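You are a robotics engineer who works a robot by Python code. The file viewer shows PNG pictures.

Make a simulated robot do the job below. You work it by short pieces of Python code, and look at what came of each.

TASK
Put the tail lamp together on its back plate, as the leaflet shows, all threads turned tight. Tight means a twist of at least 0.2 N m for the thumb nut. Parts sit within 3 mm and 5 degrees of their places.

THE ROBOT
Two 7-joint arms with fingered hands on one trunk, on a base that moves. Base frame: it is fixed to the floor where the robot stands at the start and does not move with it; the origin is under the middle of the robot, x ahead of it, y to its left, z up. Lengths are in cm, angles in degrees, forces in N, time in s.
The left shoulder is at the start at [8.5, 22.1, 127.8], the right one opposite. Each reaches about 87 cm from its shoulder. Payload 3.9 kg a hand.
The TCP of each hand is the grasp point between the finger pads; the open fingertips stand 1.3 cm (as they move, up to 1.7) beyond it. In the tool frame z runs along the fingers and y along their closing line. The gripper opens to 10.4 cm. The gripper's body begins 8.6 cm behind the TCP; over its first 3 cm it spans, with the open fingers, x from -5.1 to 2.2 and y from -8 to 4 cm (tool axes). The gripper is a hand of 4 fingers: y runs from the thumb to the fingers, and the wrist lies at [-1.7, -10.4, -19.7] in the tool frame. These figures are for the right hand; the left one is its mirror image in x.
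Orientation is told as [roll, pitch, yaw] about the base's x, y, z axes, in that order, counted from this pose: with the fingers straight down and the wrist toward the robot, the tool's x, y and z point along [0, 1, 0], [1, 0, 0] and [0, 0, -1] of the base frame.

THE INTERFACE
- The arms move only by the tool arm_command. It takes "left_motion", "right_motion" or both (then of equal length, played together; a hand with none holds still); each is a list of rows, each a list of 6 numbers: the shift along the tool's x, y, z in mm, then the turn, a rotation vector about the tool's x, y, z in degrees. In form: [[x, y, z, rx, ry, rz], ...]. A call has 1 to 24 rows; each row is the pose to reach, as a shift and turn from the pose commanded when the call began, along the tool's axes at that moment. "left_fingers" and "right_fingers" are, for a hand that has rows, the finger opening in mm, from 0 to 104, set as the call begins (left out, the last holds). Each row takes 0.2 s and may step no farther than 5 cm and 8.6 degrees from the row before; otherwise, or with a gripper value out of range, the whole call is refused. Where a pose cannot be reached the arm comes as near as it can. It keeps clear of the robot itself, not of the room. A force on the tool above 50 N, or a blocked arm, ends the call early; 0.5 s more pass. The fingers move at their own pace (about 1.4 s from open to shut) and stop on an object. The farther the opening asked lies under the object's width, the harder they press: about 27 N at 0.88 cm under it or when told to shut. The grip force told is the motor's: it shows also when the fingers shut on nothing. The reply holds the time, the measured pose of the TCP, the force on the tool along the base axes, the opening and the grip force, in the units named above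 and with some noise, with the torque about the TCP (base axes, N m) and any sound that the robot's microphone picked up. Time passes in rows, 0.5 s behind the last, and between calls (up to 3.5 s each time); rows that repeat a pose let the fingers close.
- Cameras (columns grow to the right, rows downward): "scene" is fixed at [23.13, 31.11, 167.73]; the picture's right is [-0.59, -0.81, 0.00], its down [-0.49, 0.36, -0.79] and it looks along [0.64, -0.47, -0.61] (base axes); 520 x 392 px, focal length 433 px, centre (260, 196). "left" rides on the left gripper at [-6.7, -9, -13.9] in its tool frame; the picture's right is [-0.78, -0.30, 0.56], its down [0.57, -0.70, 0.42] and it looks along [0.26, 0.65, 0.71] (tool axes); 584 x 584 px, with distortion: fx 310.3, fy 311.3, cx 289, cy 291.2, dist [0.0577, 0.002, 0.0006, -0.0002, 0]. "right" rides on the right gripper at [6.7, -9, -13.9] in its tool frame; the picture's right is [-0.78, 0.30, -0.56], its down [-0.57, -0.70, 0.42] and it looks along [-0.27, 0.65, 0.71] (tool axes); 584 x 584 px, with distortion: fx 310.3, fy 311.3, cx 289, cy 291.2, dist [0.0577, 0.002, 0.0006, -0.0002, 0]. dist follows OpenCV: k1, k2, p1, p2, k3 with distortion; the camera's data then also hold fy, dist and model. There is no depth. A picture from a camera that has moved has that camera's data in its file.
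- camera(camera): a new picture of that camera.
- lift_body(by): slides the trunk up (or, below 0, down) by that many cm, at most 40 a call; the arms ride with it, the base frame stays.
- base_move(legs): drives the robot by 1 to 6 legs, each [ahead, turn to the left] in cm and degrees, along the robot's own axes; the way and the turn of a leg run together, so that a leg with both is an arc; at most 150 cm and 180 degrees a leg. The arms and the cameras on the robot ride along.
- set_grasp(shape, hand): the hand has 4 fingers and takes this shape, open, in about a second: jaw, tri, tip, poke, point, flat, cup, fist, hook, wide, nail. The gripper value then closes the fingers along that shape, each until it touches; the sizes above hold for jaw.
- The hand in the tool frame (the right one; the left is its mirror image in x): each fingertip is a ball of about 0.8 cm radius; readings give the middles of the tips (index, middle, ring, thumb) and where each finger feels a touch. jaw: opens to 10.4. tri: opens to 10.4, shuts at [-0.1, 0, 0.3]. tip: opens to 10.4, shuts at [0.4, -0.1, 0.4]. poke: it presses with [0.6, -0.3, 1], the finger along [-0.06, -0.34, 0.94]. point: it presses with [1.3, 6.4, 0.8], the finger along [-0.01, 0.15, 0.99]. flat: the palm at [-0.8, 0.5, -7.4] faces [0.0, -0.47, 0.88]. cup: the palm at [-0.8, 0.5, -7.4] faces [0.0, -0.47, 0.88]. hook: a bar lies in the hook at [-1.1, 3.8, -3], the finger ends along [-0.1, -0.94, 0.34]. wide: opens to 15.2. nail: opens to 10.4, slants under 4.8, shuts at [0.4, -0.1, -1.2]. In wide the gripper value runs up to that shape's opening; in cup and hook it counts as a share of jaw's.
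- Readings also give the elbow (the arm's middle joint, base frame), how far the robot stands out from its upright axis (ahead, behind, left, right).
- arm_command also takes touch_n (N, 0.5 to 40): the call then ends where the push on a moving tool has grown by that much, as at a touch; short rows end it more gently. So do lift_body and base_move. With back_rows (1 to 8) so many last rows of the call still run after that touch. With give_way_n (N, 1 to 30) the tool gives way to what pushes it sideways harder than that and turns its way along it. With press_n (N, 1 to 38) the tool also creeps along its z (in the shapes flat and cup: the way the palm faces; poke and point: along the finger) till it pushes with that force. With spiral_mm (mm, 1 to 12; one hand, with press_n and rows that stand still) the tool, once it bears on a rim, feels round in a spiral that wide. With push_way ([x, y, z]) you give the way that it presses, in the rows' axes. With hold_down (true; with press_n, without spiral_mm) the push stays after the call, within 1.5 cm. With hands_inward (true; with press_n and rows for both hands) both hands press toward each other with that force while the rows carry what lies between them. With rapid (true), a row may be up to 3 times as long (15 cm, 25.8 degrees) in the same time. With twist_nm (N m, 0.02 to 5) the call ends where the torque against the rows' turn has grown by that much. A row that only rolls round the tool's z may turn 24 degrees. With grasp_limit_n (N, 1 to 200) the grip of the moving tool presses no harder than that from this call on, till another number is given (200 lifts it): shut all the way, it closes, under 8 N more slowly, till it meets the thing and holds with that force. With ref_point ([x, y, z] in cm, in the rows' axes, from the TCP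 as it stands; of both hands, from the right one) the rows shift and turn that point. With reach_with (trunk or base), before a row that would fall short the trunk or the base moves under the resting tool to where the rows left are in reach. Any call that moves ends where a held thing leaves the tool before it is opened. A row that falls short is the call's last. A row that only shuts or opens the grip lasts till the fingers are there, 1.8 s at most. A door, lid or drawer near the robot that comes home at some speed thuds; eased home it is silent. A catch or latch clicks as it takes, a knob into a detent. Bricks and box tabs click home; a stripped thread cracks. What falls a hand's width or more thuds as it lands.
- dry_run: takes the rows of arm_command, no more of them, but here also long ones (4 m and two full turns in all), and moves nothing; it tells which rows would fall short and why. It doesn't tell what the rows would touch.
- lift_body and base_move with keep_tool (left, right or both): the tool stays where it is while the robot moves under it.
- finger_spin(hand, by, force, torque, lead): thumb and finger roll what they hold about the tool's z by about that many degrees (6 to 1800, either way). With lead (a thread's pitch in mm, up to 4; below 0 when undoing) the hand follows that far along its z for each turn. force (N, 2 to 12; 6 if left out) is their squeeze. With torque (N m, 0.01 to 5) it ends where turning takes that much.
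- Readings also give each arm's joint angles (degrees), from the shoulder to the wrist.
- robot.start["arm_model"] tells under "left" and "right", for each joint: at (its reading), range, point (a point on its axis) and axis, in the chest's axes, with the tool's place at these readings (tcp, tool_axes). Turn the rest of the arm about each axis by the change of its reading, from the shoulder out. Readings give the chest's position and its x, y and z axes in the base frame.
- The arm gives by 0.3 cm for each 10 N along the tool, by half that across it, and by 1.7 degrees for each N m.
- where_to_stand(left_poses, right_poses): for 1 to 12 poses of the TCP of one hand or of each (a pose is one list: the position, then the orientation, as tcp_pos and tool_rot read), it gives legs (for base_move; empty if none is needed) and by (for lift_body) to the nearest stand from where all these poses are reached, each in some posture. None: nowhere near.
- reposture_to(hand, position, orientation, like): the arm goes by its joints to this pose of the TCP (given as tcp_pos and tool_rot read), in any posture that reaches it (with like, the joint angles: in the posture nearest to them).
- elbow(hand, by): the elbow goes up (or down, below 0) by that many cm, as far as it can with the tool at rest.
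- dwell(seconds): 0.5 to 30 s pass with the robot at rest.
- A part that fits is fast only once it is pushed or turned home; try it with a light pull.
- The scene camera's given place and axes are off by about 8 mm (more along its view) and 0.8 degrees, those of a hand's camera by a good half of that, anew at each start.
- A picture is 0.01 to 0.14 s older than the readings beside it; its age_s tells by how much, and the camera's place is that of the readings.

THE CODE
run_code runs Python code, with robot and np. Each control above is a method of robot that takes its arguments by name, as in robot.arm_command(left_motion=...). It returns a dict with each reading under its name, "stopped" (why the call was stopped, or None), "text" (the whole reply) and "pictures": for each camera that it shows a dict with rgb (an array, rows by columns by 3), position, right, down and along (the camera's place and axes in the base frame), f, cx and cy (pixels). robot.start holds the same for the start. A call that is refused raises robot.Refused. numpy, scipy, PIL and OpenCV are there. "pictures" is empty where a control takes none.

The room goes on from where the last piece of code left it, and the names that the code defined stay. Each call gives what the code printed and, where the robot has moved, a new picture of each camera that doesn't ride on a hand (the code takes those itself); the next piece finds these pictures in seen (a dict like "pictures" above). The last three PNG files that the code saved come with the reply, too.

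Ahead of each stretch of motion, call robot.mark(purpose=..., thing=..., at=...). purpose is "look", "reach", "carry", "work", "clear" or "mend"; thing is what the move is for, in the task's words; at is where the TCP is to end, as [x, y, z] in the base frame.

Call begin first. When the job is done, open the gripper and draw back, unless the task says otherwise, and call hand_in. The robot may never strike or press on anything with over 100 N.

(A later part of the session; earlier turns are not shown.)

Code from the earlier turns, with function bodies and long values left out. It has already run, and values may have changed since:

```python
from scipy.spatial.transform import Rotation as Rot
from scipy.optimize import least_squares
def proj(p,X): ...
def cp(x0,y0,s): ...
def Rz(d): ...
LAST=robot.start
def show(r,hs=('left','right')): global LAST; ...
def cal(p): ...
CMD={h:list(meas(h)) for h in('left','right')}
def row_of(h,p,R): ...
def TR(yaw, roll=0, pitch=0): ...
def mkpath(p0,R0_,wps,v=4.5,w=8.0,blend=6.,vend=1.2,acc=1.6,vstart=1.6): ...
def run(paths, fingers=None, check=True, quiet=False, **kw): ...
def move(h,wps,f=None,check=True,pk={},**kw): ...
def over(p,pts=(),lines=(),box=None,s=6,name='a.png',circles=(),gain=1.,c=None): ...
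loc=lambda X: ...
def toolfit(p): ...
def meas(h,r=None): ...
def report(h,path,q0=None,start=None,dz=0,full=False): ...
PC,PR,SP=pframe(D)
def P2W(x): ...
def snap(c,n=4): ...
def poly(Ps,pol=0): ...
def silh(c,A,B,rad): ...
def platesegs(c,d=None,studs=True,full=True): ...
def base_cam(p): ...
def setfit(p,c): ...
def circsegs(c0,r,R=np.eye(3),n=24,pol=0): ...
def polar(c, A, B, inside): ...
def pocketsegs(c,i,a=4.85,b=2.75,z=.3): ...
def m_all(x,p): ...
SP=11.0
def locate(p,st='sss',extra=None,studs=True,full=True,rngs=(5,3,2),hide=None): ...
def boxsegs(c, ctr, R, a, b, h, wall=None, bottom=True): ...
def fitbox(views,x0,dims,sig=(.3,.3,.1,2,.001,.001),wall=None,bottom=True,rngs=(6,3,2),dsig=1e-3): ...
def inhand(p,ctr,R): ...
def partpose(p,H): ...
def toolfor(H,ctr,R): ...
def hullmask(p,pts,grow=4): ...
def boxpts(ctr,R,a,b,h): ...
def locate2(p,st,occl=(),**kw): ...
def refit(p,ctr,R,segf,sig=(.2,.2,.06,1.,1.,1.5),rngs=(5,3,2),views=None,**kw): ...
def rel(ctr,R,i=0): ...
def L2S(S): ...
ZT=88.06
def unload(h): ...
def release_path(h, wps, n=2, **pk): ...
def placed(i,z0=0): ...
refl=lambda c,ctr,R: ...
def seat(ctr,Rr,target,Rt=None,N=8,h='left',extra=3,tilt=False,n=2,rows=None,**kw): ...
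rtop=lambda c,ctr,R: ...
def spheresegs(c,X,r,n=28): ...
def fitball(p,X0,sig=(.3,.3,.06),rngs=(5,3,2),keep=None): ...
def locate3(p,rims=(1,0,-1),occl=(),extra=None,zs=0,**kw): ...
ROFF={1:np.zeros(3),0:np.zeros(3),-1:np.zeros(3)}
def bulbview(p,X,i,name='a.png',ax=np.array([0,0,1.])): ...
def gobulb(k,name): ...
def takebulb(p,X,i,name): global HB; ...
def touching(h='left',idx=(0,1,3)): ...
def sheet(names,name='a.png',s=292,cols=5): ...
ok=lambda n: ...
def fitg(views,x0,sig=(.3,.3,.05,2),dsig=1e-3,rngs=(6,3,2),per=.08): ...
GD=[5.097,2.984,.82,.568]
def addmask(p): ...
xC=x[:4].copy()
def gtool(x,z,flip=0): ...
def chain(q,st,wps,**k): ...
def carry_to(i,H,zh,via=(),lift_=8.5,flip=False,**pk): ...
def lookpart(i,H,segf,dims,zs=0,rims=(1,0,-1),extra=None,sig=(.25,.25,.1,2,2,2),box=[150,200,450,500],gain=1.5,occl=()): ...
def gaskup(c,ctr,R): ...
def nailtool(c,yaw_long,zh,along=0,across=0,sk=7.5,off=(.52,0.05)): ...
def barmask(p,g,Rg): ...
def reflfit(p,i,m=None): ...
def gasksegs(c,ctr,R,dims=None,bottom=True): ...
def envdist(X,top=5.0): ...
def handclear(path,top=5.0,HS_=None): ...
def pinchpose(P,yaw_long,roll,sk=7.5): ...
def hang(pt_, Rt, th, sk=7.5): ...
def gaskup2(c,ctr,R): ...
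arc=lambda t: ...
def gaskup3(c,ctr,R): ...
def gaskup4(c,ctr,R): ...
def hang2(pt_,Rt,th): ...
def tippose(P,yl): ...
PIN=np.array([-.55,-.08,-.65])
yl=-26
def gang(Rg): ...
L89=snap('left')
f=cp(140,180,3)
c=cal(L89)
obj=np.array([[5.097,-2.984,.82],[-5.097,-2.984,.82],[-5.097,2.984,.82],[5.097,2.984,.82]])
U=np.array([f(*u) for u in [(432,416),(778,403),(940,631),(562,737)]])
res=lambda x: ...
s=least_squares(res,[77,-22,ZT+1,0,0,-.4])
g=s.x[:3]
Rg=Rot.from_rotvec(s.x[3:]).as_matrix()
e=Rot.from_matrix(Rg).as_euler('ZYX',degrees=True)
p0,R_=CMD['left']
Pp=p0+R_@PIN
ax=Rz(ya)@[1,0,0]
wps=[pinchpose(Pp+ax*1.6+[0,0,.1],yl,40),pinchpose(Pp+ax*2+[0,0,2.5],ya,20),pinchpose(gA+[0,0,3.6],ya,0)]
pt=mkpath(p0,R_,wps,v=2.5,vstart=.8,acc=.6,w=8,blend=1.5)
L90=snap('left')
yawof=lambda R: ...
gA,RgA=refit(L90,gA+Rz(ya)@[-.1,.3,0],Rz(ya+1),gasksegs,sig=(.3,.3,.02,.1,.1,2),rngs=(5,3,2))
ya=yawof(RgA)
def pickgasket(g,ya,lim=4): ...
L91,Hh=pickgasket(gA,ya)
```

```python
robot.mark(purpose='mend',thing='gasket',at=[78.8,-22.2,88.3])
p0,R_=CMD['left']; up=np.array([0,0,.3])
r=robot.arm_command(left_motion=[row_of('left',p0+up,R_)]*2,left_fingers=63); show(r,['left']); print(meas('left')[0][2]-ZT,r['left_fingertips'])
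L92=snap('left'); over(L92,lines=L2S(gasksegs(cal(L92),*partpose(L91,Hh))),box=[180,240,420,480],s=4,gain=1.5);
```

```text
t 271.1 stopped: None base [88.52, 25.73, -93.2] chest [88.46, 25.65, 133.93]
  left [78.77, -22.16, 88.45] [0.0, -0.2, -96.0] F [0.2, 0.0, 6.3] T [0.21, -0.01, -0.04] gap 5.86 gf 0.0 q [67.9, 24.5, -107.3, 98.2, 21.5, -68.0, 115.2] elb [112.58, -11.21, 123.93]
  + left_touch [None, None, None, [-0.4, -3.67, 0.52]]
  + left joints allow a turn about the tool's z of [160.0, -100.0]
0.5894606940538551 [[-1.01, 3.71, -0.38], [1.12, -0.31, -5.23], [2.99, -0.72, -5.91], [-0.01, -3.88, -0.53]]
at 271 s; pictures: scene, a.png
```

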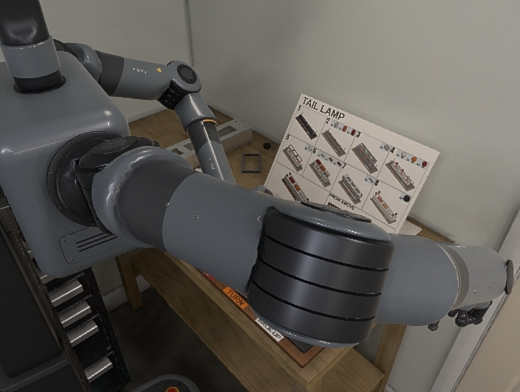

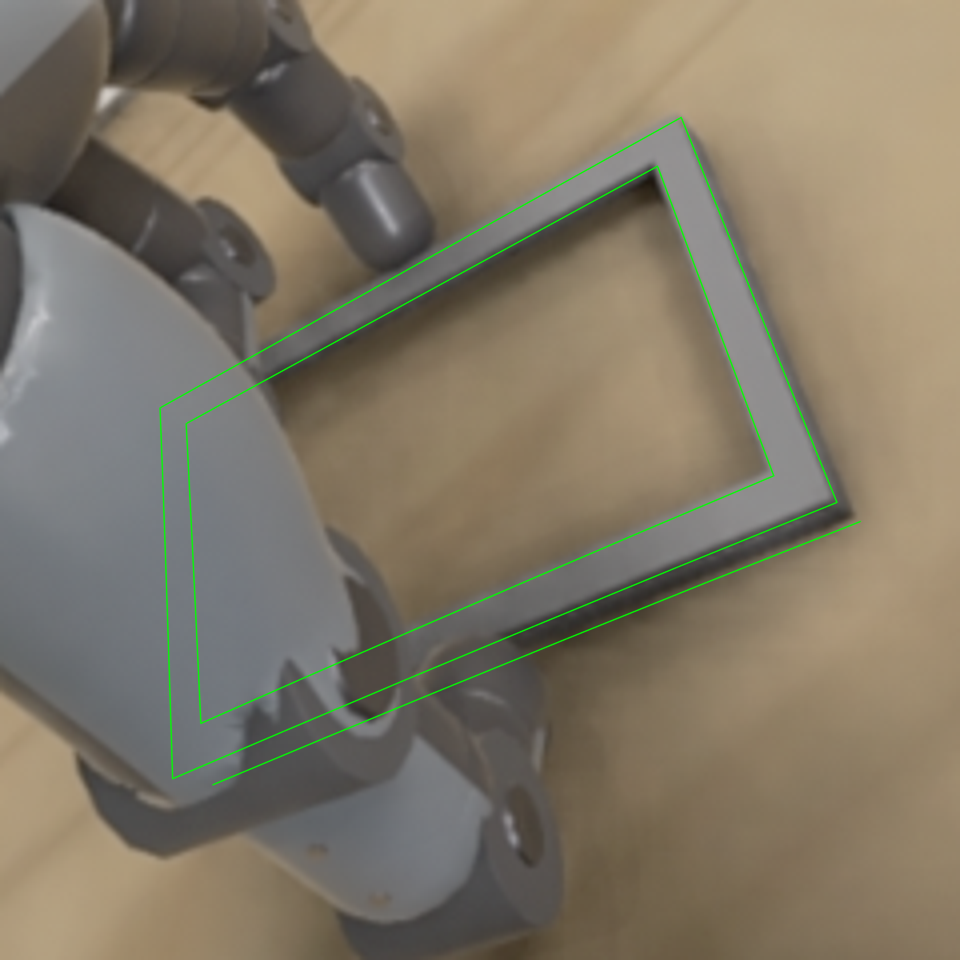

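```python
r=robot.arm_command(left_motion=[row_of('left',p0-up,R_)]*4,left_fingers=0,grasp_limit_n=4); show(r,['left'])
a,Ra=meas('left'); print(a[2]-ZT,r['left_fingertips']); CMD['left']=[np.r_[a[:2],ZT],R_]
L92=snap('left'); g,Rg=refit(L92,*partpose(L91,Hh),gasksegs,sig=(.3,.3,.05,.5,.5,2),rngs=(5,3,2)); print(g,yawof(Rg),Rg.T@(a+Ra@PIN-g)); Hh=inhand(L92,g,Rg)
over(L92,lines=L2S(gasksegs(cal(L92),g,Rg)),box=[180,240,420,480],s=4,gain=1.5);
```

```text
t 272.4 stopped: None base [88.52, 25.73, -93.2] chest [88.46, 25.67, 133.94]
  left [78.69, -22.16, 88.26] [-0.1, -0.2, -96.0] F [0.0, -0.6, 2.4] T [-0.08, 0.04, 0.0] gap 5.56 gf 4.0 q [67.6, 24.2, -107.5, 97.5, 21.2, -67.8, 115.3] elb [112.54, -11.1, 124.03]
  + left_mean force [0.25, 0.25, 4.21]
  + left_touch [[-1.11, 3.12, -0.44], None, None, [-0.04, -2.91, -0.75]]
  + right_mean force [-0.11, 0.01, -0.1]
  + left joints allow a turn about the tool's z of [160.0, -100.0]
0.14587485827942714 [[-0.99, 3.58, -0.74], [1.12, -0.31, -5.23], [2.98, -0.72, -6.01], [0.05, -3.65, -0.72]]
  fit n=178 inl=176 med=0.13 x [0.013, -0.048, 0.04, 0.139, 0.447, -0.13] sd [0.01, 0.03, 0.04, 0.27, 0.32, 0.18]
[ 78.46 -22.18  88.11] -14.100400313684526 [-0.24  0.17  0.75]
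at 272 s; pictures: scene, a.png
```

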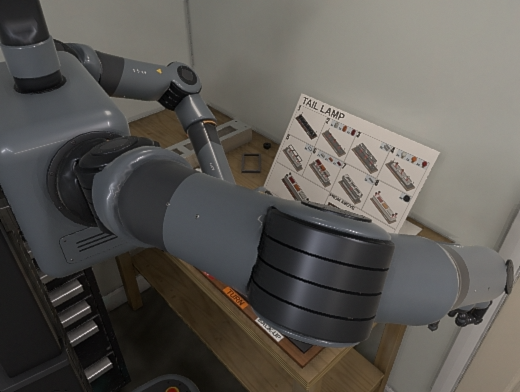

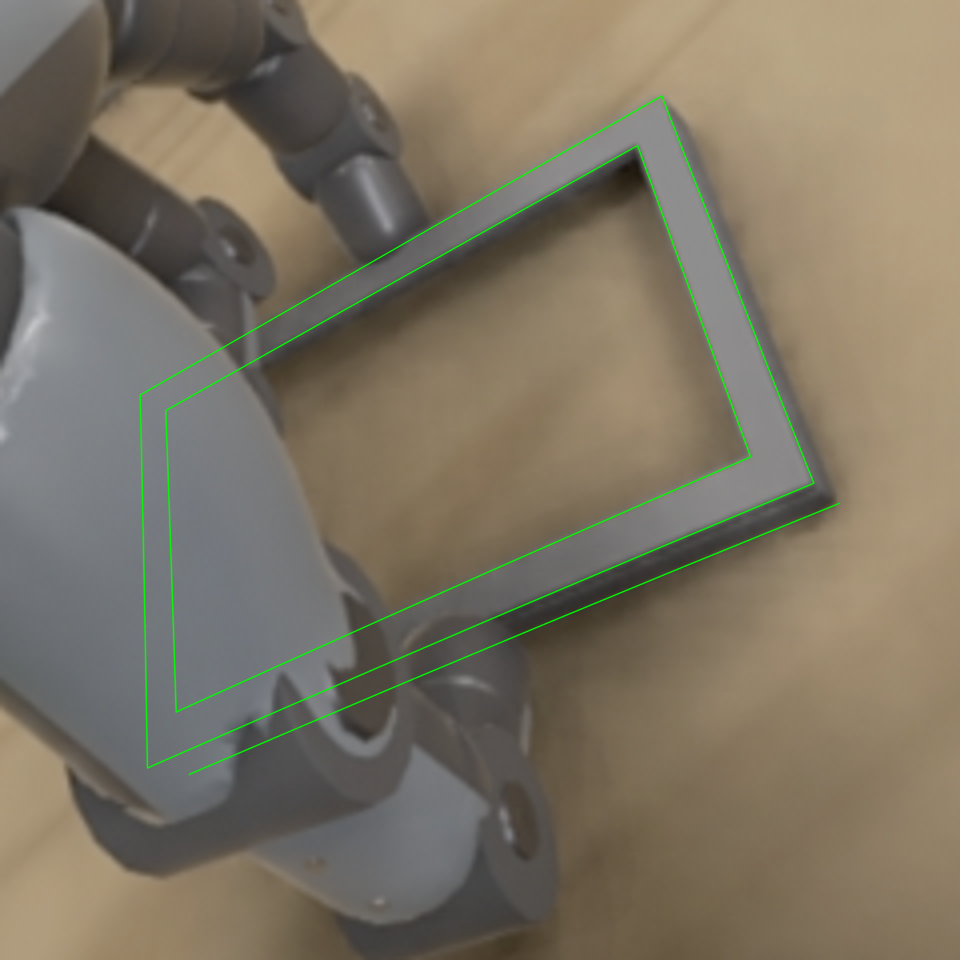

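```python
Hh=(Hh[0],toolfit(L92)[1].T@Rz(-14.1))
pt_,Rt=toolfor(Hh,P2W([-SP,0,5.25])+ROFF[-1],PR); p0,R_=CMD['left']
wps=[(p0+[0,0,6],R_),(P2W([-SP+2.5,-7,7.3]),Rt),(pt_+[0,0,1.5],Rt),(pt_,Rt)]
pk=dict(vstart=.8,vend=.6,blend=3.5,v=3.8); pt=mkpath(*CMD['left'],wps,**pk); report('left',pt)
print([(loc(p_+R__@Hh[0])).round(1).tolist() for p_,R__ in pt])
robot.mark(purpose='carry',thing='gasket',at=list(pt_-[0,0,1.2]))
r=run({'left':pt})
L93,g,Rg=lookpart(-1,Hh,gasksegs,GD[:3],rims=(1,),sig=(.25,.25,.15,2,3,2),occl=[placed(0,.35)]); print(inhand(L93,g,Rg)[0],Hh[0],LAST['left_fingertips'])
reflfit(L93,-1,barmask(L93,g,Rg));
```

```text
left rows 10 link-axis dist {'chest': 39.7, 'studs': 17.2, 'bench': 15.0, 'leaf': 29.5} min elbow z 122.1 ikerr 0.0 margins [ 98  18  39  37 126  11  36] end q [  69   -4  -97   93   36 -102  135] elb [ 99.  -8. 122.]
[[-0.5, -14.7, -1.4], [-0.5, -14.7, 0.8], [-1.5, -13.8, 4.0], [-3.9, -11.6, 5.2], [-6.4, -9.4, 6.2], [-8.6, -6.7, 6.9], [-9.9, -3.5, 7.0], [-10.7, -0.9, 6.8], [-10.9, -0.0, 5.8], [-10.9, -0.0, 5.2]]
t 274.9 stopped: None base [88.52, 25.73, -93.2] chest [88.46, 25.83, 133.86]
  left [66.77, -8.58, 95.35] [0.0, -0.2, -75.6] F [0.9, 0.1, -0.5] T [0.01, -0.01, 0.0] gap 5.54 gf 3.5 q [72.5, -3.9, -99.2, 94.7, 40.1, -101.1, 137.4] elb [98.18, -8.01, 123.42]
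  + left_touch [[-1.07, 3.0, -0.68], None, None, [-0.06, -2.9, -0.81]]
  + left joints allow a turn about the tool's z of [160.0, -30.0]
  err [ 0.11 -0.08 -0.08] [ 0.02  0.04 -0.19]
  fit n=420 inl=392 med=0.17 x [0.004, -0.073, -0.206, -0.077, -0.062, 0.006] sd [0.02, 0.02, 0.01, 0.06, 0.05, 0.02]
  fit n=168 inl=161 med=0.16 x [0.003, -0.025, -0.093, -0.537, 1.144, -0.474] sd [0.02, 0.04, 0.06, 0.47, 0.44, 0.23]
  part in plate frame [ 0.06 -0.05  5.26] rot [-0.3  1.2 -0.6]
[-0.34  0.14  0.19] [-0.34  0.11  0.1 ] [[-1.04, 3.54, -0.7], [1.08, -0.3, -5.4], [2.94, -0.65, -6.07], [0.05, -3.65, -0.72]]
  part in plate frame [ 0.   -0.02 -0.  ] rot [0. 0. 0.]
at 275 s; pictures: scene, a.png
```

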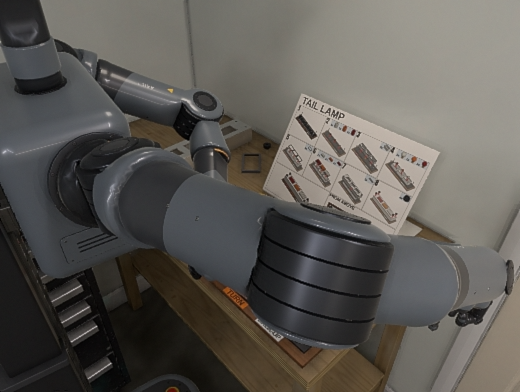

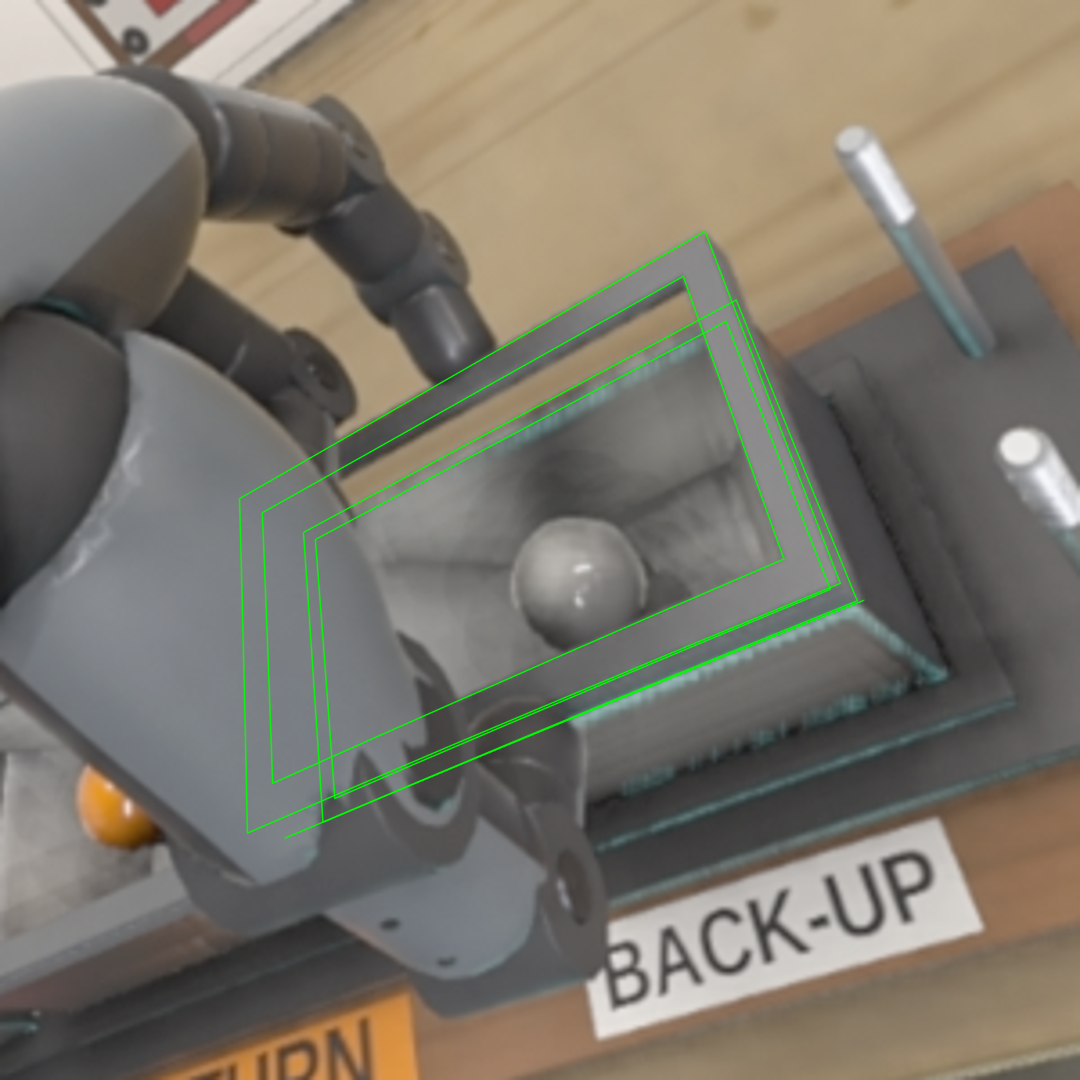

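```python
Hh=inhand(L93,g,Rg)
def setdown(i,g,Rg,zend,tn=2,off=None,over_=.1):
    tgt=P2W([SP*i,0,zend])+(ROFF[i] if off is None else off); d=tgt-g; dy=np.degrees(Rot.from_matrix(PR@Rg.T).as_rotvec())[2]; p0,R_=CMD['left']; dR=Rz(dy); arm=p0-g; sh=dR@arm-arm; a,_=meas('left')
    r=move('left',[(p0+sh+[d[0],d[1],min(0,d[2]+.85)],dR@R_),(p0+sh+d-[0,0,over_],dR@R_)],touch_n=tn,pk=dict(v=.4,blend=.2,vend=.2,vstart=.4,acc=.1))
    b,_=meas('left'); print('  went',PR.T@(b-a),'wanted',PR.T@d); return r
r=setdown(-1,g,Rg,4.05)
L94,g,Rg=lookpart(-1,Hh,gasksegs,GD[:3],rims=(1,),sig=(.2,.2,.15,2,3,2),occl=[placed(0,.35)]); print(inhand(L94,g,Rg)[0],Hh[0])
```

```text
rows 5
t 276.2 stopped: None base [88.52, 25.73, -93.2] chest [88.46, 25.83, 133.86]
  left [66.67, -8.68, 94.16] [-0.1, -0.2, -75.1] F [0.0, 0.1, 1.5] T [0.0, 0.02, -0.03] gap 5.54 gf 4.1 q [71.4, -4.8, -100.4, 92.4, 39.5, -99.9, 137.8] elb [97.9, -7.94, 122.9]
  + left_touch [[-0.99, 3.04, -0.78], None, None, [-0.19, -2.91, -0.75]]
  + left joints allow a turn about the tool's z of [170.0, -30.0]
  err [-0.04 -0.02  0.05] [ 0.03  0.06 -0.29]
  went [-0.11  0.07 -1.22] wanted [-0.01  0.03 -1.21]
  fit n=396 inl=372 med=0.17 x [0.025, -0.099, -0.07, -0.085, -0.114, -0.021] sd [0.02, 0.02, 0.01, 0.06, 0.05, 0.03]
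  fit n=165 inl=160 med=0.15 x [-0.002, 0.058, 0.125, 0.395, -1.306, -0.021] sd [0.02, 0.04, 0.07, 0.49, 0.41, 0.24]
  part in plate frame [-0.01 -0.03  4.08] rot [-0.1 -0.2 -0.1]
[-0.33  0.08  0.07] [-0.34  0.14  0.19]
at 276 s; pictures: scene, a.png
```

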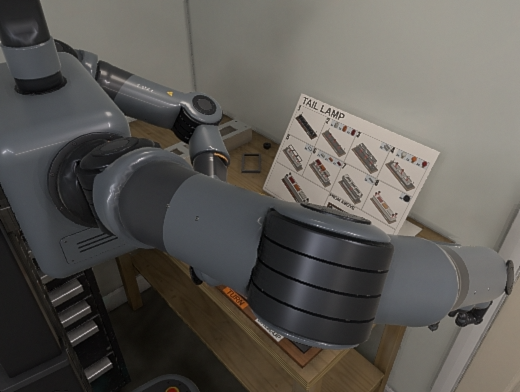

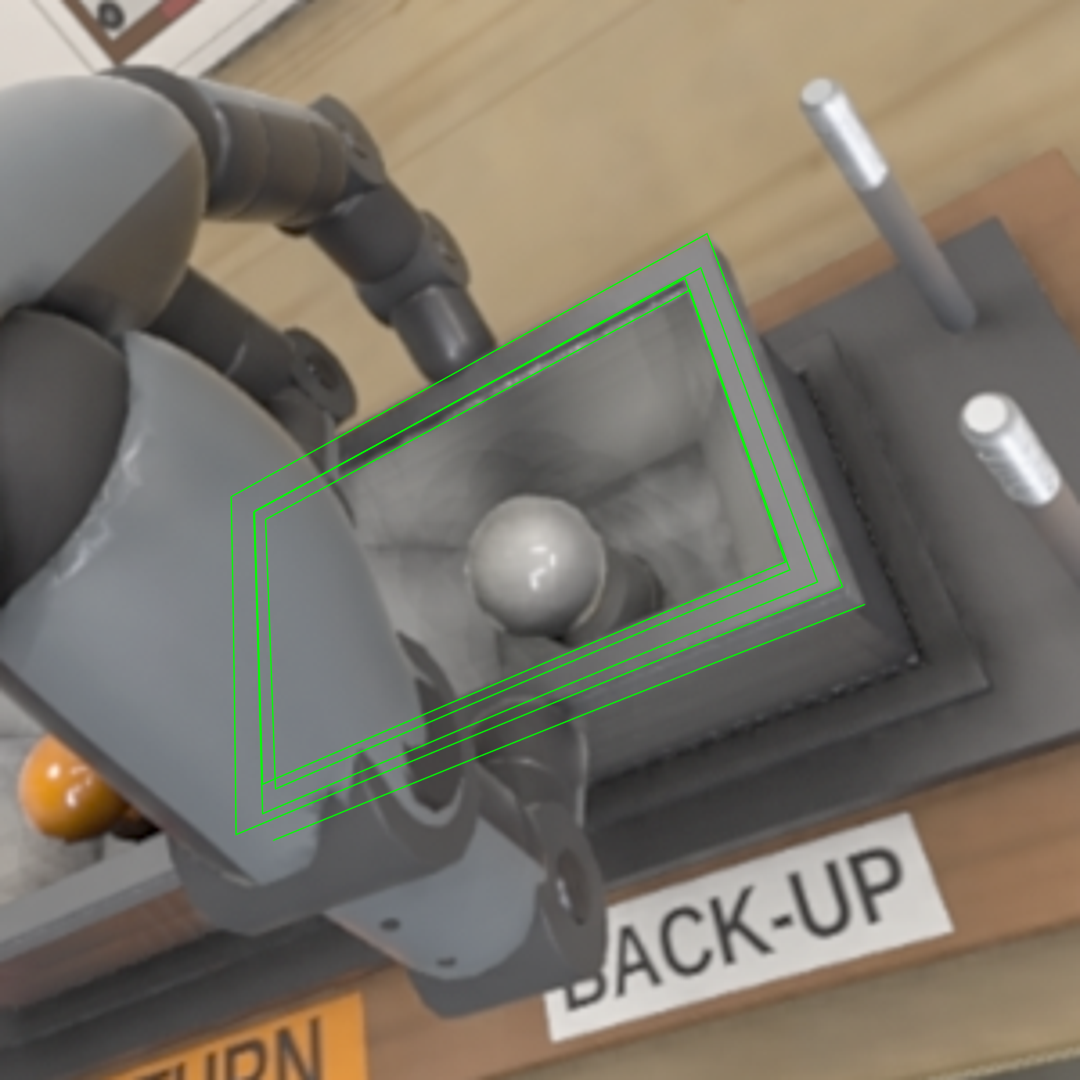

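```python
yc=xC[3]; stC=pinchpose(np.r_[xC[:2],ZT+.85],yc,0); hov=(stC[0]+[0,0,2.6],stC[1])
pt=release_path('left',[(3.5,),(np.array([80,-19,99.5]),TR(-88)),(np.array([108,-22,98.]),TR(-108)),(hov[0]+[-1,2.5,3.5],hov[1]),hov],n=2,vend=1.,vstart=1.2,v=4.8)
q=report('left',pt); handclear(pt[5:])
print(robot.dry_run(left_motion=[row_of('left',p,R) for p,R in pt+[(stC[0]-[0,0,.3],stC[1])]])['text'][:200])
```

```text
left rows 20 link-axis dist {'chest': 39.8, 'studs': 20.5, 'bench': 17.0, 'leaf': 23.5} min elbow z 122.9 ikerr 0.0 margins [ 93  18  24  10 123  11  34] end q [  70   70 -119   81   21    6   77] elb [132.  -3. 134.]
  hand clearance {'table': 4.6, 'refl': 5.4, 'board': 10.4, 'stud': 7.3, 'leaf': 5.6, 'wall': 8.4}
every row is in reach
left fingertips at the last pose, as now bent (base frame): [[117.3, -39.7, 88.8], [121.0, -37.4, 93.5], [122.8, -38.1, 94.3], [121.6, -34.0, 88.9]]
at 276 s; pictures: scene
```

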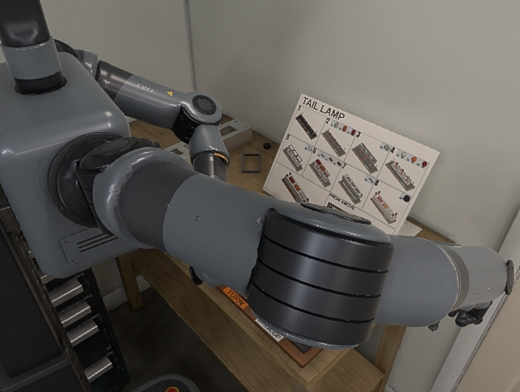

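```python
robot.mark(purpose='reach',thing='gasket',at=list(stC[0]))
r=run({'left':pt},{'left':64}); print(LAST['left_fingertips'])
L95=snap('left'); gC,RgC=refit(L95,np.r_[xC[:2],ZT],Rz(yc),gasksegs,sig=(.3,.3,.02,.1,.1,2),rngs=(5,3,2)); yc=yawof(RgC); print(gC,yc)
over(L95,lines=L2S(gasksegs(cal(L95),gC,RgC)),box=[0,0,584,584],s=2,gain=1.5);
```

```text
t 281.3 stopped: None base [88.52, 25.73, -93.2] chest [88.34, 25.84, 133.76]
  left [119.83, -37.26, 91.13] [0.2, -0.2, -119.2] F [-0.2, 0.8, 0.0] T [0.0, -0.03, 0.0] gap 6.32 gf 0.1 q [71.5, 70.6, -120.7, 82.3, 23.8, 5.4, 75.2] elb [131.68, -3.76, 134.13]
  + left joints allow a turn about the tool's z of [60.0, -160.0]
  err [ 0.1  -0.04  0.31] [-0.17 -0.17  0.02]
[[-1.05, 3.96, -0.05], [1.07, -0.33, -4.6], [3.02, -0.7, -5.36], [0.0, -4.05, -0.38]]
  fit n=208 inl=207 med=0.20 x [0.051, -0.039, 0.015, -0.024, 0.015, -0.083] sd [0.01, 0.01, 0.02, 0.1, 0.1, 0.13]
[119.46 -36.87  88.07] -36.71640217695022
at 281 s; pictures: scene, a.png
```

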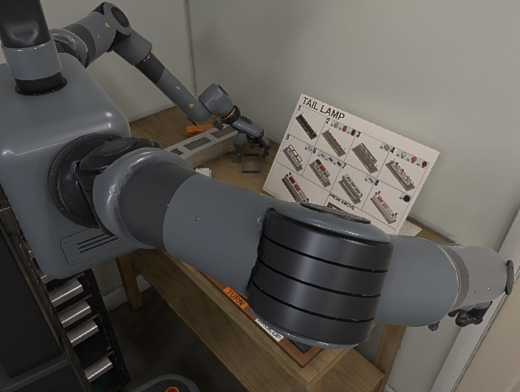

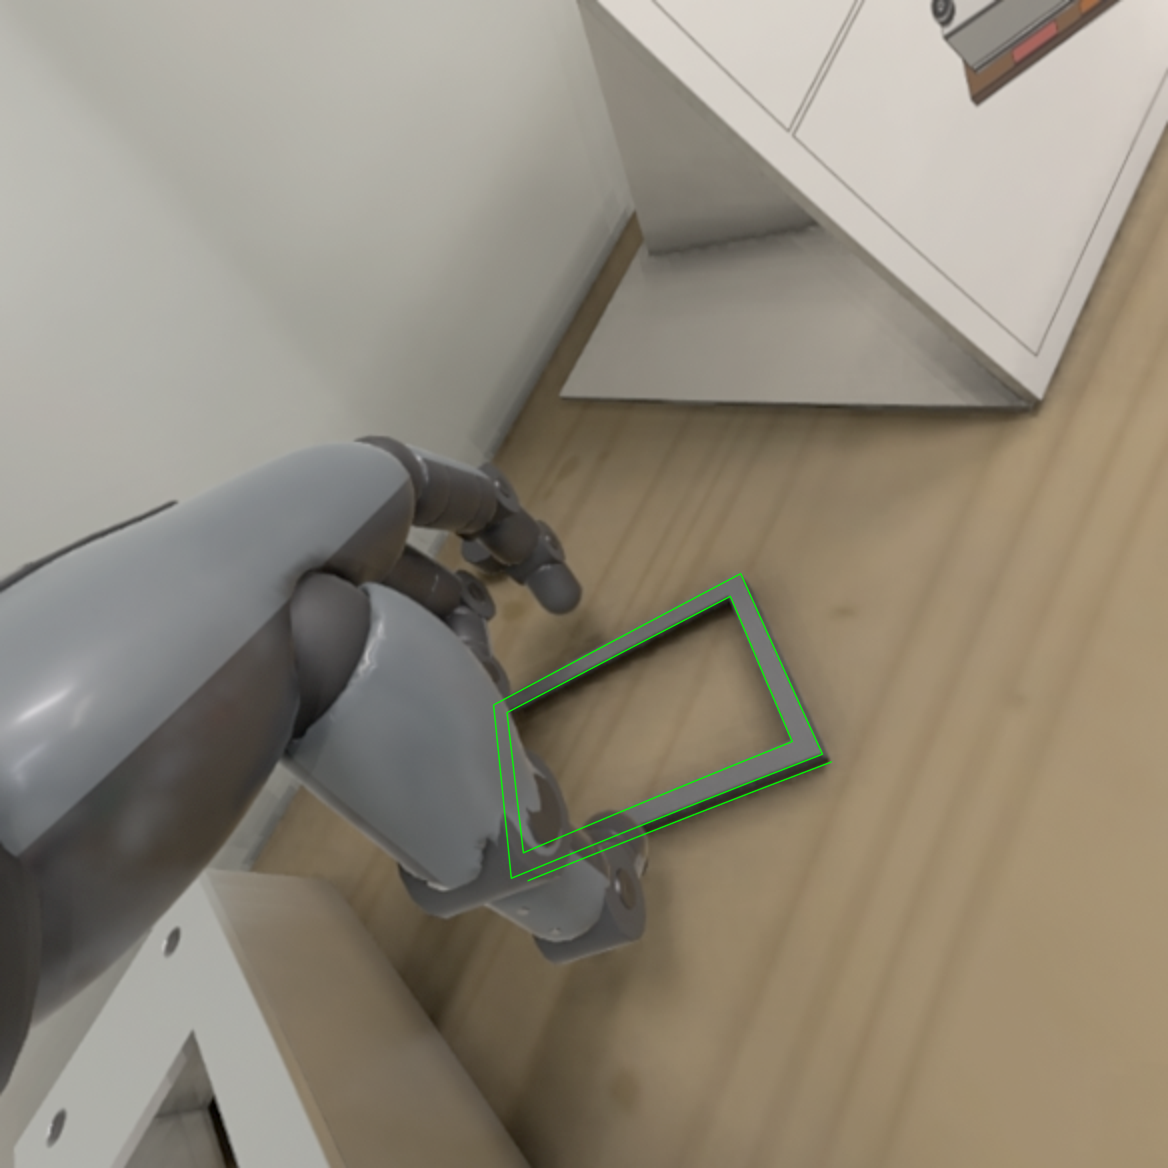

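```python
def pickgasket(g,ya,lim=4):
    st=pinchpose(np.r_[g[:2],ZT+.85],ya,0); P=np.r_[st[0][:2],ZT+.42]
    r=move('left',[(P+[0,0,1.],st[1]),(P,st[1])],pk=dict(v=.7,vend=.25,blend=.3,acc=.2,vstart=.7))
    a,Ra=meas('left'); print('height',a[2]-ZT,a-P)
    if a[2]-ZT>1.0: raise RuntimeError('on top')
    p0,R_=CMD['left']; d=np.array([0,0,-.5])
    r=robot.arm_command(left_motion=[row_of('left',p0+d,R_)]*5,left_fingers=0,grasp_limit_n=lim); show(r,['left'])
    a,Ra=meas('left'); print(a[2]-ZT,LAST['left_fingertips']); CMD['left']=[np.r_[a[:2],P[2]-.5],R_]
    p=snap('left'); g,Rg=refit(p,np.r_[g[:2],ZT],Rz(ya),gasksegs,sig=(.3,.3,.05,.5,.5,2),rngs=(5,3,2)); print(g,yawof(Rg),Rg.T@(a+Ra@PIN-g))
    over(p,lines=L2S(gasksegs(cal(p),g,Rg)),box=[180,240,420,480],s=4,gain=1.5)
    return p,inhand(p,g,Rz(yawof(Rg)))
L96,Hh=pickgasket(gC,yc)
```

```text
rows 5
t 282.8 stopped: None base [88.52, 25.73, -93.1] chest [88.41, 25.93, 133.65]
  left [119.99, -37.21, 88.82] [0.3, -0.1, -119.1] F [0.8, 0.2, 5.9] T [0.22, -0.06, 0.05] gap 6.37 gf 0.0 q [66.2, 68.1, -116.6, 78.5, 24.2, 5.5, 73.2] elb [131.31, -3.6, 132.06]
  + left_touch [None, None, None, [-0.52, -4.23, 0.77]]
  + left joints allow a turn about the tool's z of [50.0, -150.0]
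  err [0.13 0.04 0.35] [-0.06 -0.23  0.15]
height 0.7676240862904251 [0.13 0.04 0.35]
t 284.0 stopped: None base [88.52, 25.73, -93.2] chest [88.45, 25.92, 133.65]
  left [119.79, -37.2, 88.26] [0.3, -0.1, -119.1] F [0.9, -0.1, 4.6] T [0.16, -0.03, -0.02] gap 5.5 gf 4.3 q [65.1, 67.4, -115.7, 77.7, 24.2, 5.4, 72.8] elb [131.22, -3.64, 131.6]
  + left_mean force [0.03, -0.1, 4.86]
  + left_touch [[-0.99, 2.91, -0.75], None, None, [-0.32, -3.17, -0.27]]
  + right_mean force [-0.46, -0.05, 0.09]
  + left joints allow a turn about the tool's z of [50.0, -150.0]
0.1828651659373577 [[-0.93, 3.52, -0.77], [1.14, -0.29, -5.15], [3.02, -0.66, -5.94], [-0.01, -3.59, -0.87]]
  fit n=187 inl=180 med=0.12 x [-0.044, 0.046, 0.056, -0.039, -0.045, -0.542] sd [0.01, 0.03, 0.04, 0.28, 0.3, 0.18]
[119.41 -36.82  88.12] -37.25872311741002 [0.06 0.1  0.78]
at 284 s; pictures: scene, a.png
```

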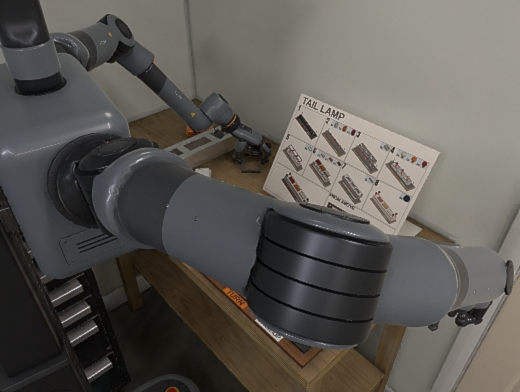

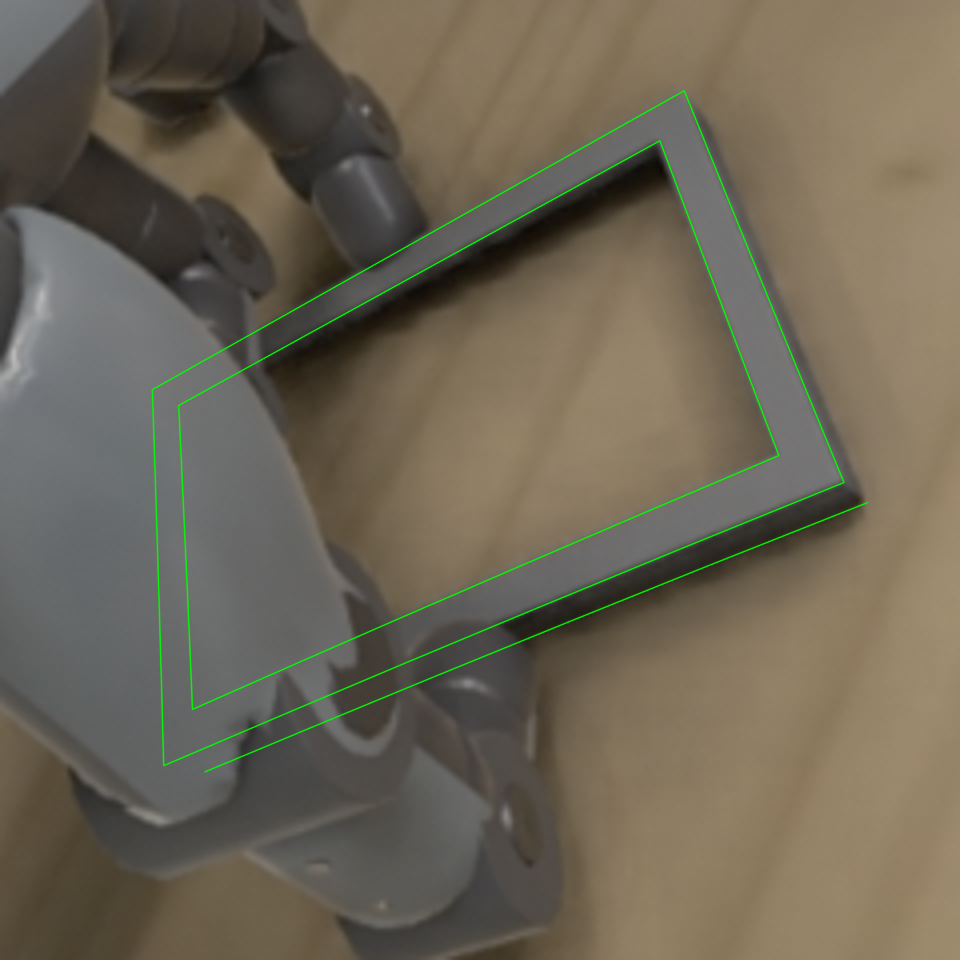

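```python
pt_,Rt=toolfor(Hh,P2W([SP,0,5.25])+ROFF[1],PR); p0,R_=CMD['left']
for dz in(0,4,6):
    s0=(p0+[0,0,dz],R_)
    wps=[(p0+[-.5,1,7.5],R_),(np.array([104,-22,97.3]),TR(-100)),(P2W([SP+.5,-7.5,7.3]),Rt),(pt_+[0,0,1.5],Rt),(pt_,Rt),(pt_-[0,0,1.3],Rt)]
    pk=dict(vstart=.8,vend=.6,blend=4,v=4.5); pt=mkpath(*s0,wps,**pk); report('left',pt,start=s0,dz=dz)
pt=mkpath(p0,R_,wps,**pk); print(robot.dry_run(left_motion=[row_of('left',p,R) for p,R in pt])['text'][:300])
```

```text
left rows 16 link-axis dist {'chest': 36.6, 'studs': 19.3, 'bench': 14.9, 'leaf': 23.1} min elbow z 122.9 ikerr 0.0 margins [ 90  57  20   6 139   8  29] end q [  62   34 -111  134   18 -104  142] elb [118.  -9. 123.]
left rows 15 link-axis dist {'chest': 32.9, 'studs': 19.1, 'bench': 18.9, 'leaf': 24.1} min elbow z 120.4 ikerr 0.0 margins [100  57  28  14 140   9  41] end q [  45   34 -105  126    4 -103  130] elb [121.  -4. 120.]
left rows 15 link-axis dist {'chest': 31.3, 'studs': 19.2, 'bench': 20.8, 'leaf': 24.6} min elbow z 120.0 ikerr 0.0 margins [104  57  31  18 140  11  46] end q [  38   34 -102  121   -1 -101  125] elb [121.  -1. 120.]
every row is in reach
left fingertips at the last pose, as now bent (base frame): [[88.6, -9.7, 95.0], [89.6, -5.5, 99.3], [91.4, -4.7, 100.2], [87.8, -2.6, 95.0]]
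at 284 s; pictures: scene
```

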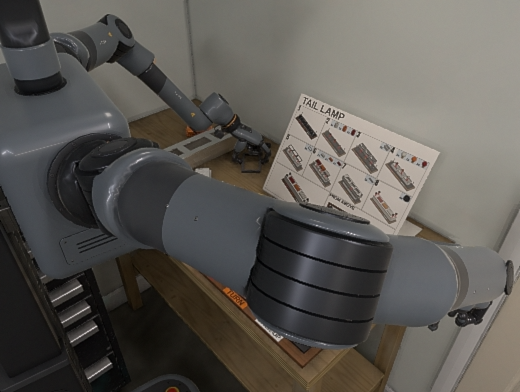

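```python
wps=wps[:-1]; wps[2]=(P2W([SP+.5,-7.5,7.6]),Rt)
robot.mark(purpose='carry',thing='gasket',at=list(pt_-[0,0,1.2]))
r=move('left',wps,pk=pk)
L97,g,Rg=lookpart(1,Hh,gasksegs,GD[:3],rims=(),sig=(.25,.25,.15,2,3,2),zs=.35,extra=gasksegs(cal(L96),P2W([-.11,.03,4.04]),PR)[:8]); print(inhand(L97,g,Rg)[0],Hh[0],LAST['left_fingertips'])
reflfit(L97,1,barmask(L97,g,Rg));
```

```text
rows 16
t 287.6 stopped: None base [88.52, 25.73, -93.1] chest [88.49, 25.73, 133.82]
  left [88.71, -6.25, 95.53] [0.3, 0.0, -75.4] F [-0.7, -0.7, -1.0] T [-0.01, -0.02, 0.0] gap 5.5 gf 3.9 q [63.8, 35.1, -111.1, 136.0, 20.2, -104.9, 142.1] elb [118.33, -9.74, 123.67]
  + left_touch [[-1.02, 2.93, -0.77], None, None, [-0.05, -2.97, -0.71]]
  + left joints allow a turn about the tool's z of [330.0, -30.0]
  err [-0.01 -0.15  0.21] [ 0.03 -0.15 -0.17]
  fit n=416 inl=387 med=0.14 x [0.058, -0.071, -0.098, -0.126, 0.083, -0.077] sd [0.02, 0.01, 0.02, 0.04, 0.06, 0.04]
  fit n=188 inl=188 med=0.16 x [-0.0, -0.041, -0.172, -0.579, -0.179, 0.432] sd [0.02, 0.04, 0.06, 0.47, 0.4, 0.22]
  part in plate frame [-0.17 -0.09  5.32] rot [-0.5 -0.2  0.4]
[-0.63  0.05  0.3 ] [-0.62  0.01  0.12] [[-0.93, 3.52, -0.77], [1.06, -0.32, -5.23], [2.93, -0.58, -6.08], [-0.05, -3.66, -0.76]]
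  part in plate frame [ 0.    0.03 -0.  ] rot [ 0.  -0.  -0.1]
at 288 s; pictures: scene, a.png
```

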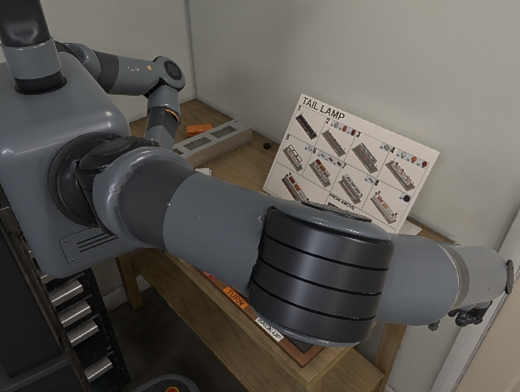

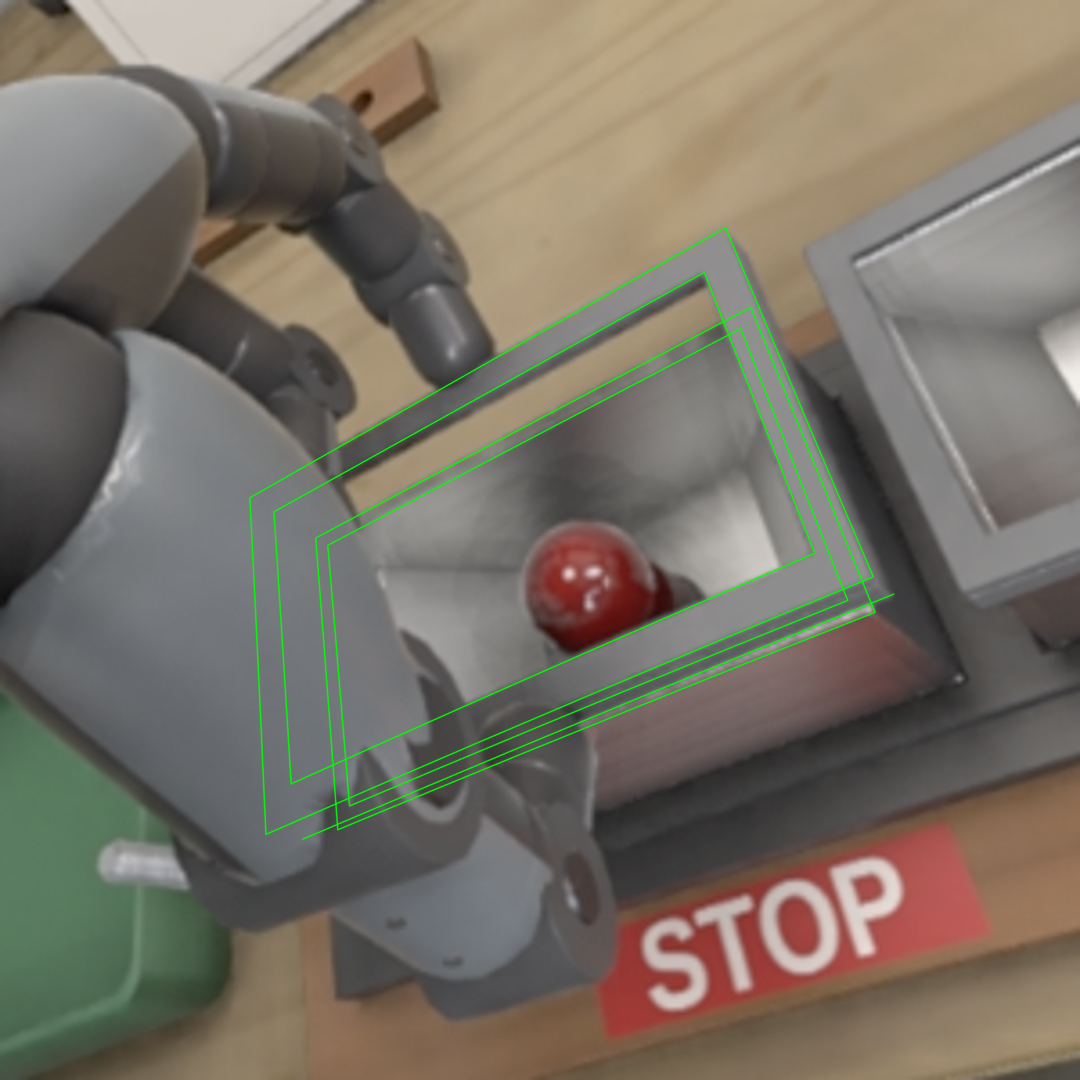

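```python
Hh=inhand(L97,g,Rg); G0=gasksegs(cal(L96),P2W([-.11,.03,4.04]),PR)[:8]
r=setdown(1,g,Rg,4.05)
L98,g,Rg=lookpart(1,Hh,gasksegs,GD[:3],rims=(),sig=(.2,.2,.15,2,3,2),zs=.35,extra=G0); print(inhand(L98,g,Rg)[0],Hh[0])
```

```text
rows 5
t 289.1 stopped: stopped in row 5 (left hand): the force on the tool changed by as much as was asked; the commanded pose now lies on the row's line, as far along as the tool got base [88.52, 25.73, -93.2] chest [88.47, 25.74, 133.81]
  left [88.85, -6.0, 94.63] [0.3, 0.0, -75.4] F [-0.1, -0.4, 1.0] T [0.01, 0.01, -0.02] gap 5.51 gf 4.5 q [62.9, 34.8, -112.2, 135.0, 18.8, -104.3, 142.4] elb [118.36, -9.51, 123.52]
  + left_touch [[-1.1, 2.89, -0.85], None, None, [-0.05, -3.01, -0.68]]
  + left joints allow a turn about the tool's z of [330.0, -30.0]
  + stopped in row 5 (left hand) the force on the tool changed by as much as was asked; the commanded pose now lies on the row's line, as far along as the tool got
  went [ 0.12  0.15 -1.01] wanted [ 0.15  0.14 -1.27]
  fit n=474 inl=449 med=0.15 x [-0.041, -0.043, -0.148, -0.138, 0.121, 0.012] sd [0.02, 0.01, 0.01, 0.04, 0.05, 0.03]
  fit n=180 inl=173 med=0.20 x [-0.042, 0.123, 0.261, -0.6, 0.179, 0.121] sd [0.02, 0.04, 0.07, 0.51, 0.41, 0.23]
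  part in plate frame [-0.01  0.23  4.65] rot [-1.   0.1  0.5]
[-0.64 -0.08  0.04] [-0.63  0.05  0.3 ]
at 289 s; pictures: scene, a.png
```

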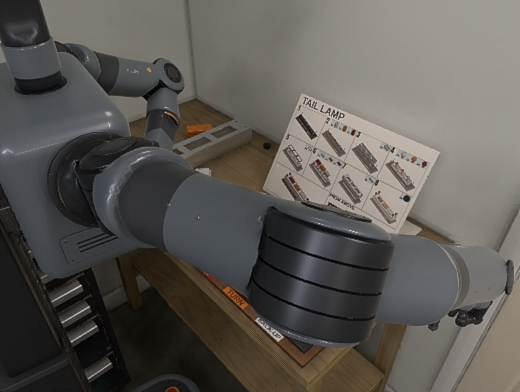

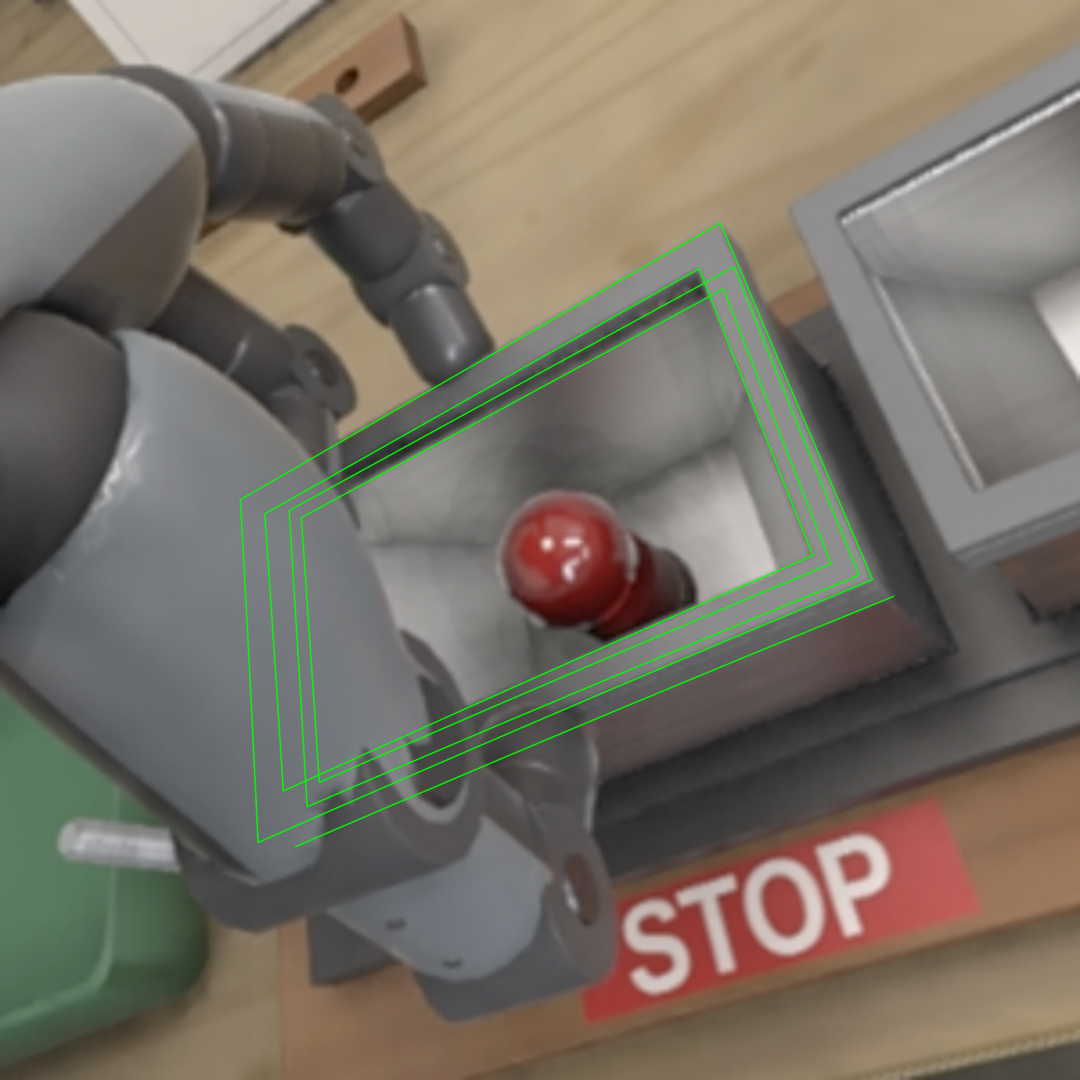

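```python
Hh=inhand(L98,g,Rg); robot.mark(purpose='work',thing='gasket',at=list(CMD['left'][0]-[0,0,.5]))
p0,R_=CMD['left']; a,_=meas('left'); d=PR@np.array([0,-.2,0])
rows=[row_of('left',p0+d*f+[0,0,.05],Rz(-.6*f)@R_) for f in(.5,1,1,1,1)]
r=robot.arm_command(left_motion=rows,press_n=2,push_way=[float(x) for x in R_.T@np.array([0,0,-1.])]); show(r,['left']); b,_=meas('left'); print(PR.T@(b-a)); CMD['left']=[b,Rz(-.6)@R_]
L99,g,Rg=lookpart(1,Hh,gasksegs,GD[:3],rims=(),sig=(.2,.2,.15,2,3,2),zs=.35,extra=G0); print(inhand(L99,g,Rg)[0],Hh[0])
```

```text
t 290.4 stopped: None base [88.52, 25.73, -93.2] chest [88.48, 25.76, 133.81]
  left [88.91, -6.1, 94.68] [0.3, -0.1, -76.0] F [-0.5, 0.3, 0.9] T [-0.02, 0.01, -0.06] gap 5.51 gf 3.8 q [63.1, 35.1, -112.4, 134.9, 18.5, -103.8, 142.0] elb [118.46, -9.56, 123.5]
  + left_mean force [0.61, 0.38, 1.56]
  + left_touch [[-0.96, 2.9, -0.83], None, None, [0.0, -3.14, -0.66]]
  + right_mean force [-0.29, -0.12, 0.08]
  + left joints allow a turn about the tool's z of [330.0, -30.0]
[-0.01 -0.06 -0.16]
  fit n=504 inl=481 med=0.14 x [-0.107, -0.128, -0.169, -0.063, 0.083, -0.015] sd [0.02, 0.01, 0.01, 0.04, 0.05, 0.03]
  fit n=176 inl=170 med=0.19 x [-0.002, 0.001, 0.025, -0.382, -0.185, 0.204] sd [0.02, 0.05, 0.07, 0.55, 0.41, 0.24]
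  part in plate frame [-0.02  0.1   4.62] rot [-1.5 -0.   0.2]
[-0.64 -0.08  0.01] [-0.64 -0.08  0.04]
at 290 s; pictures: scene, a.png
```

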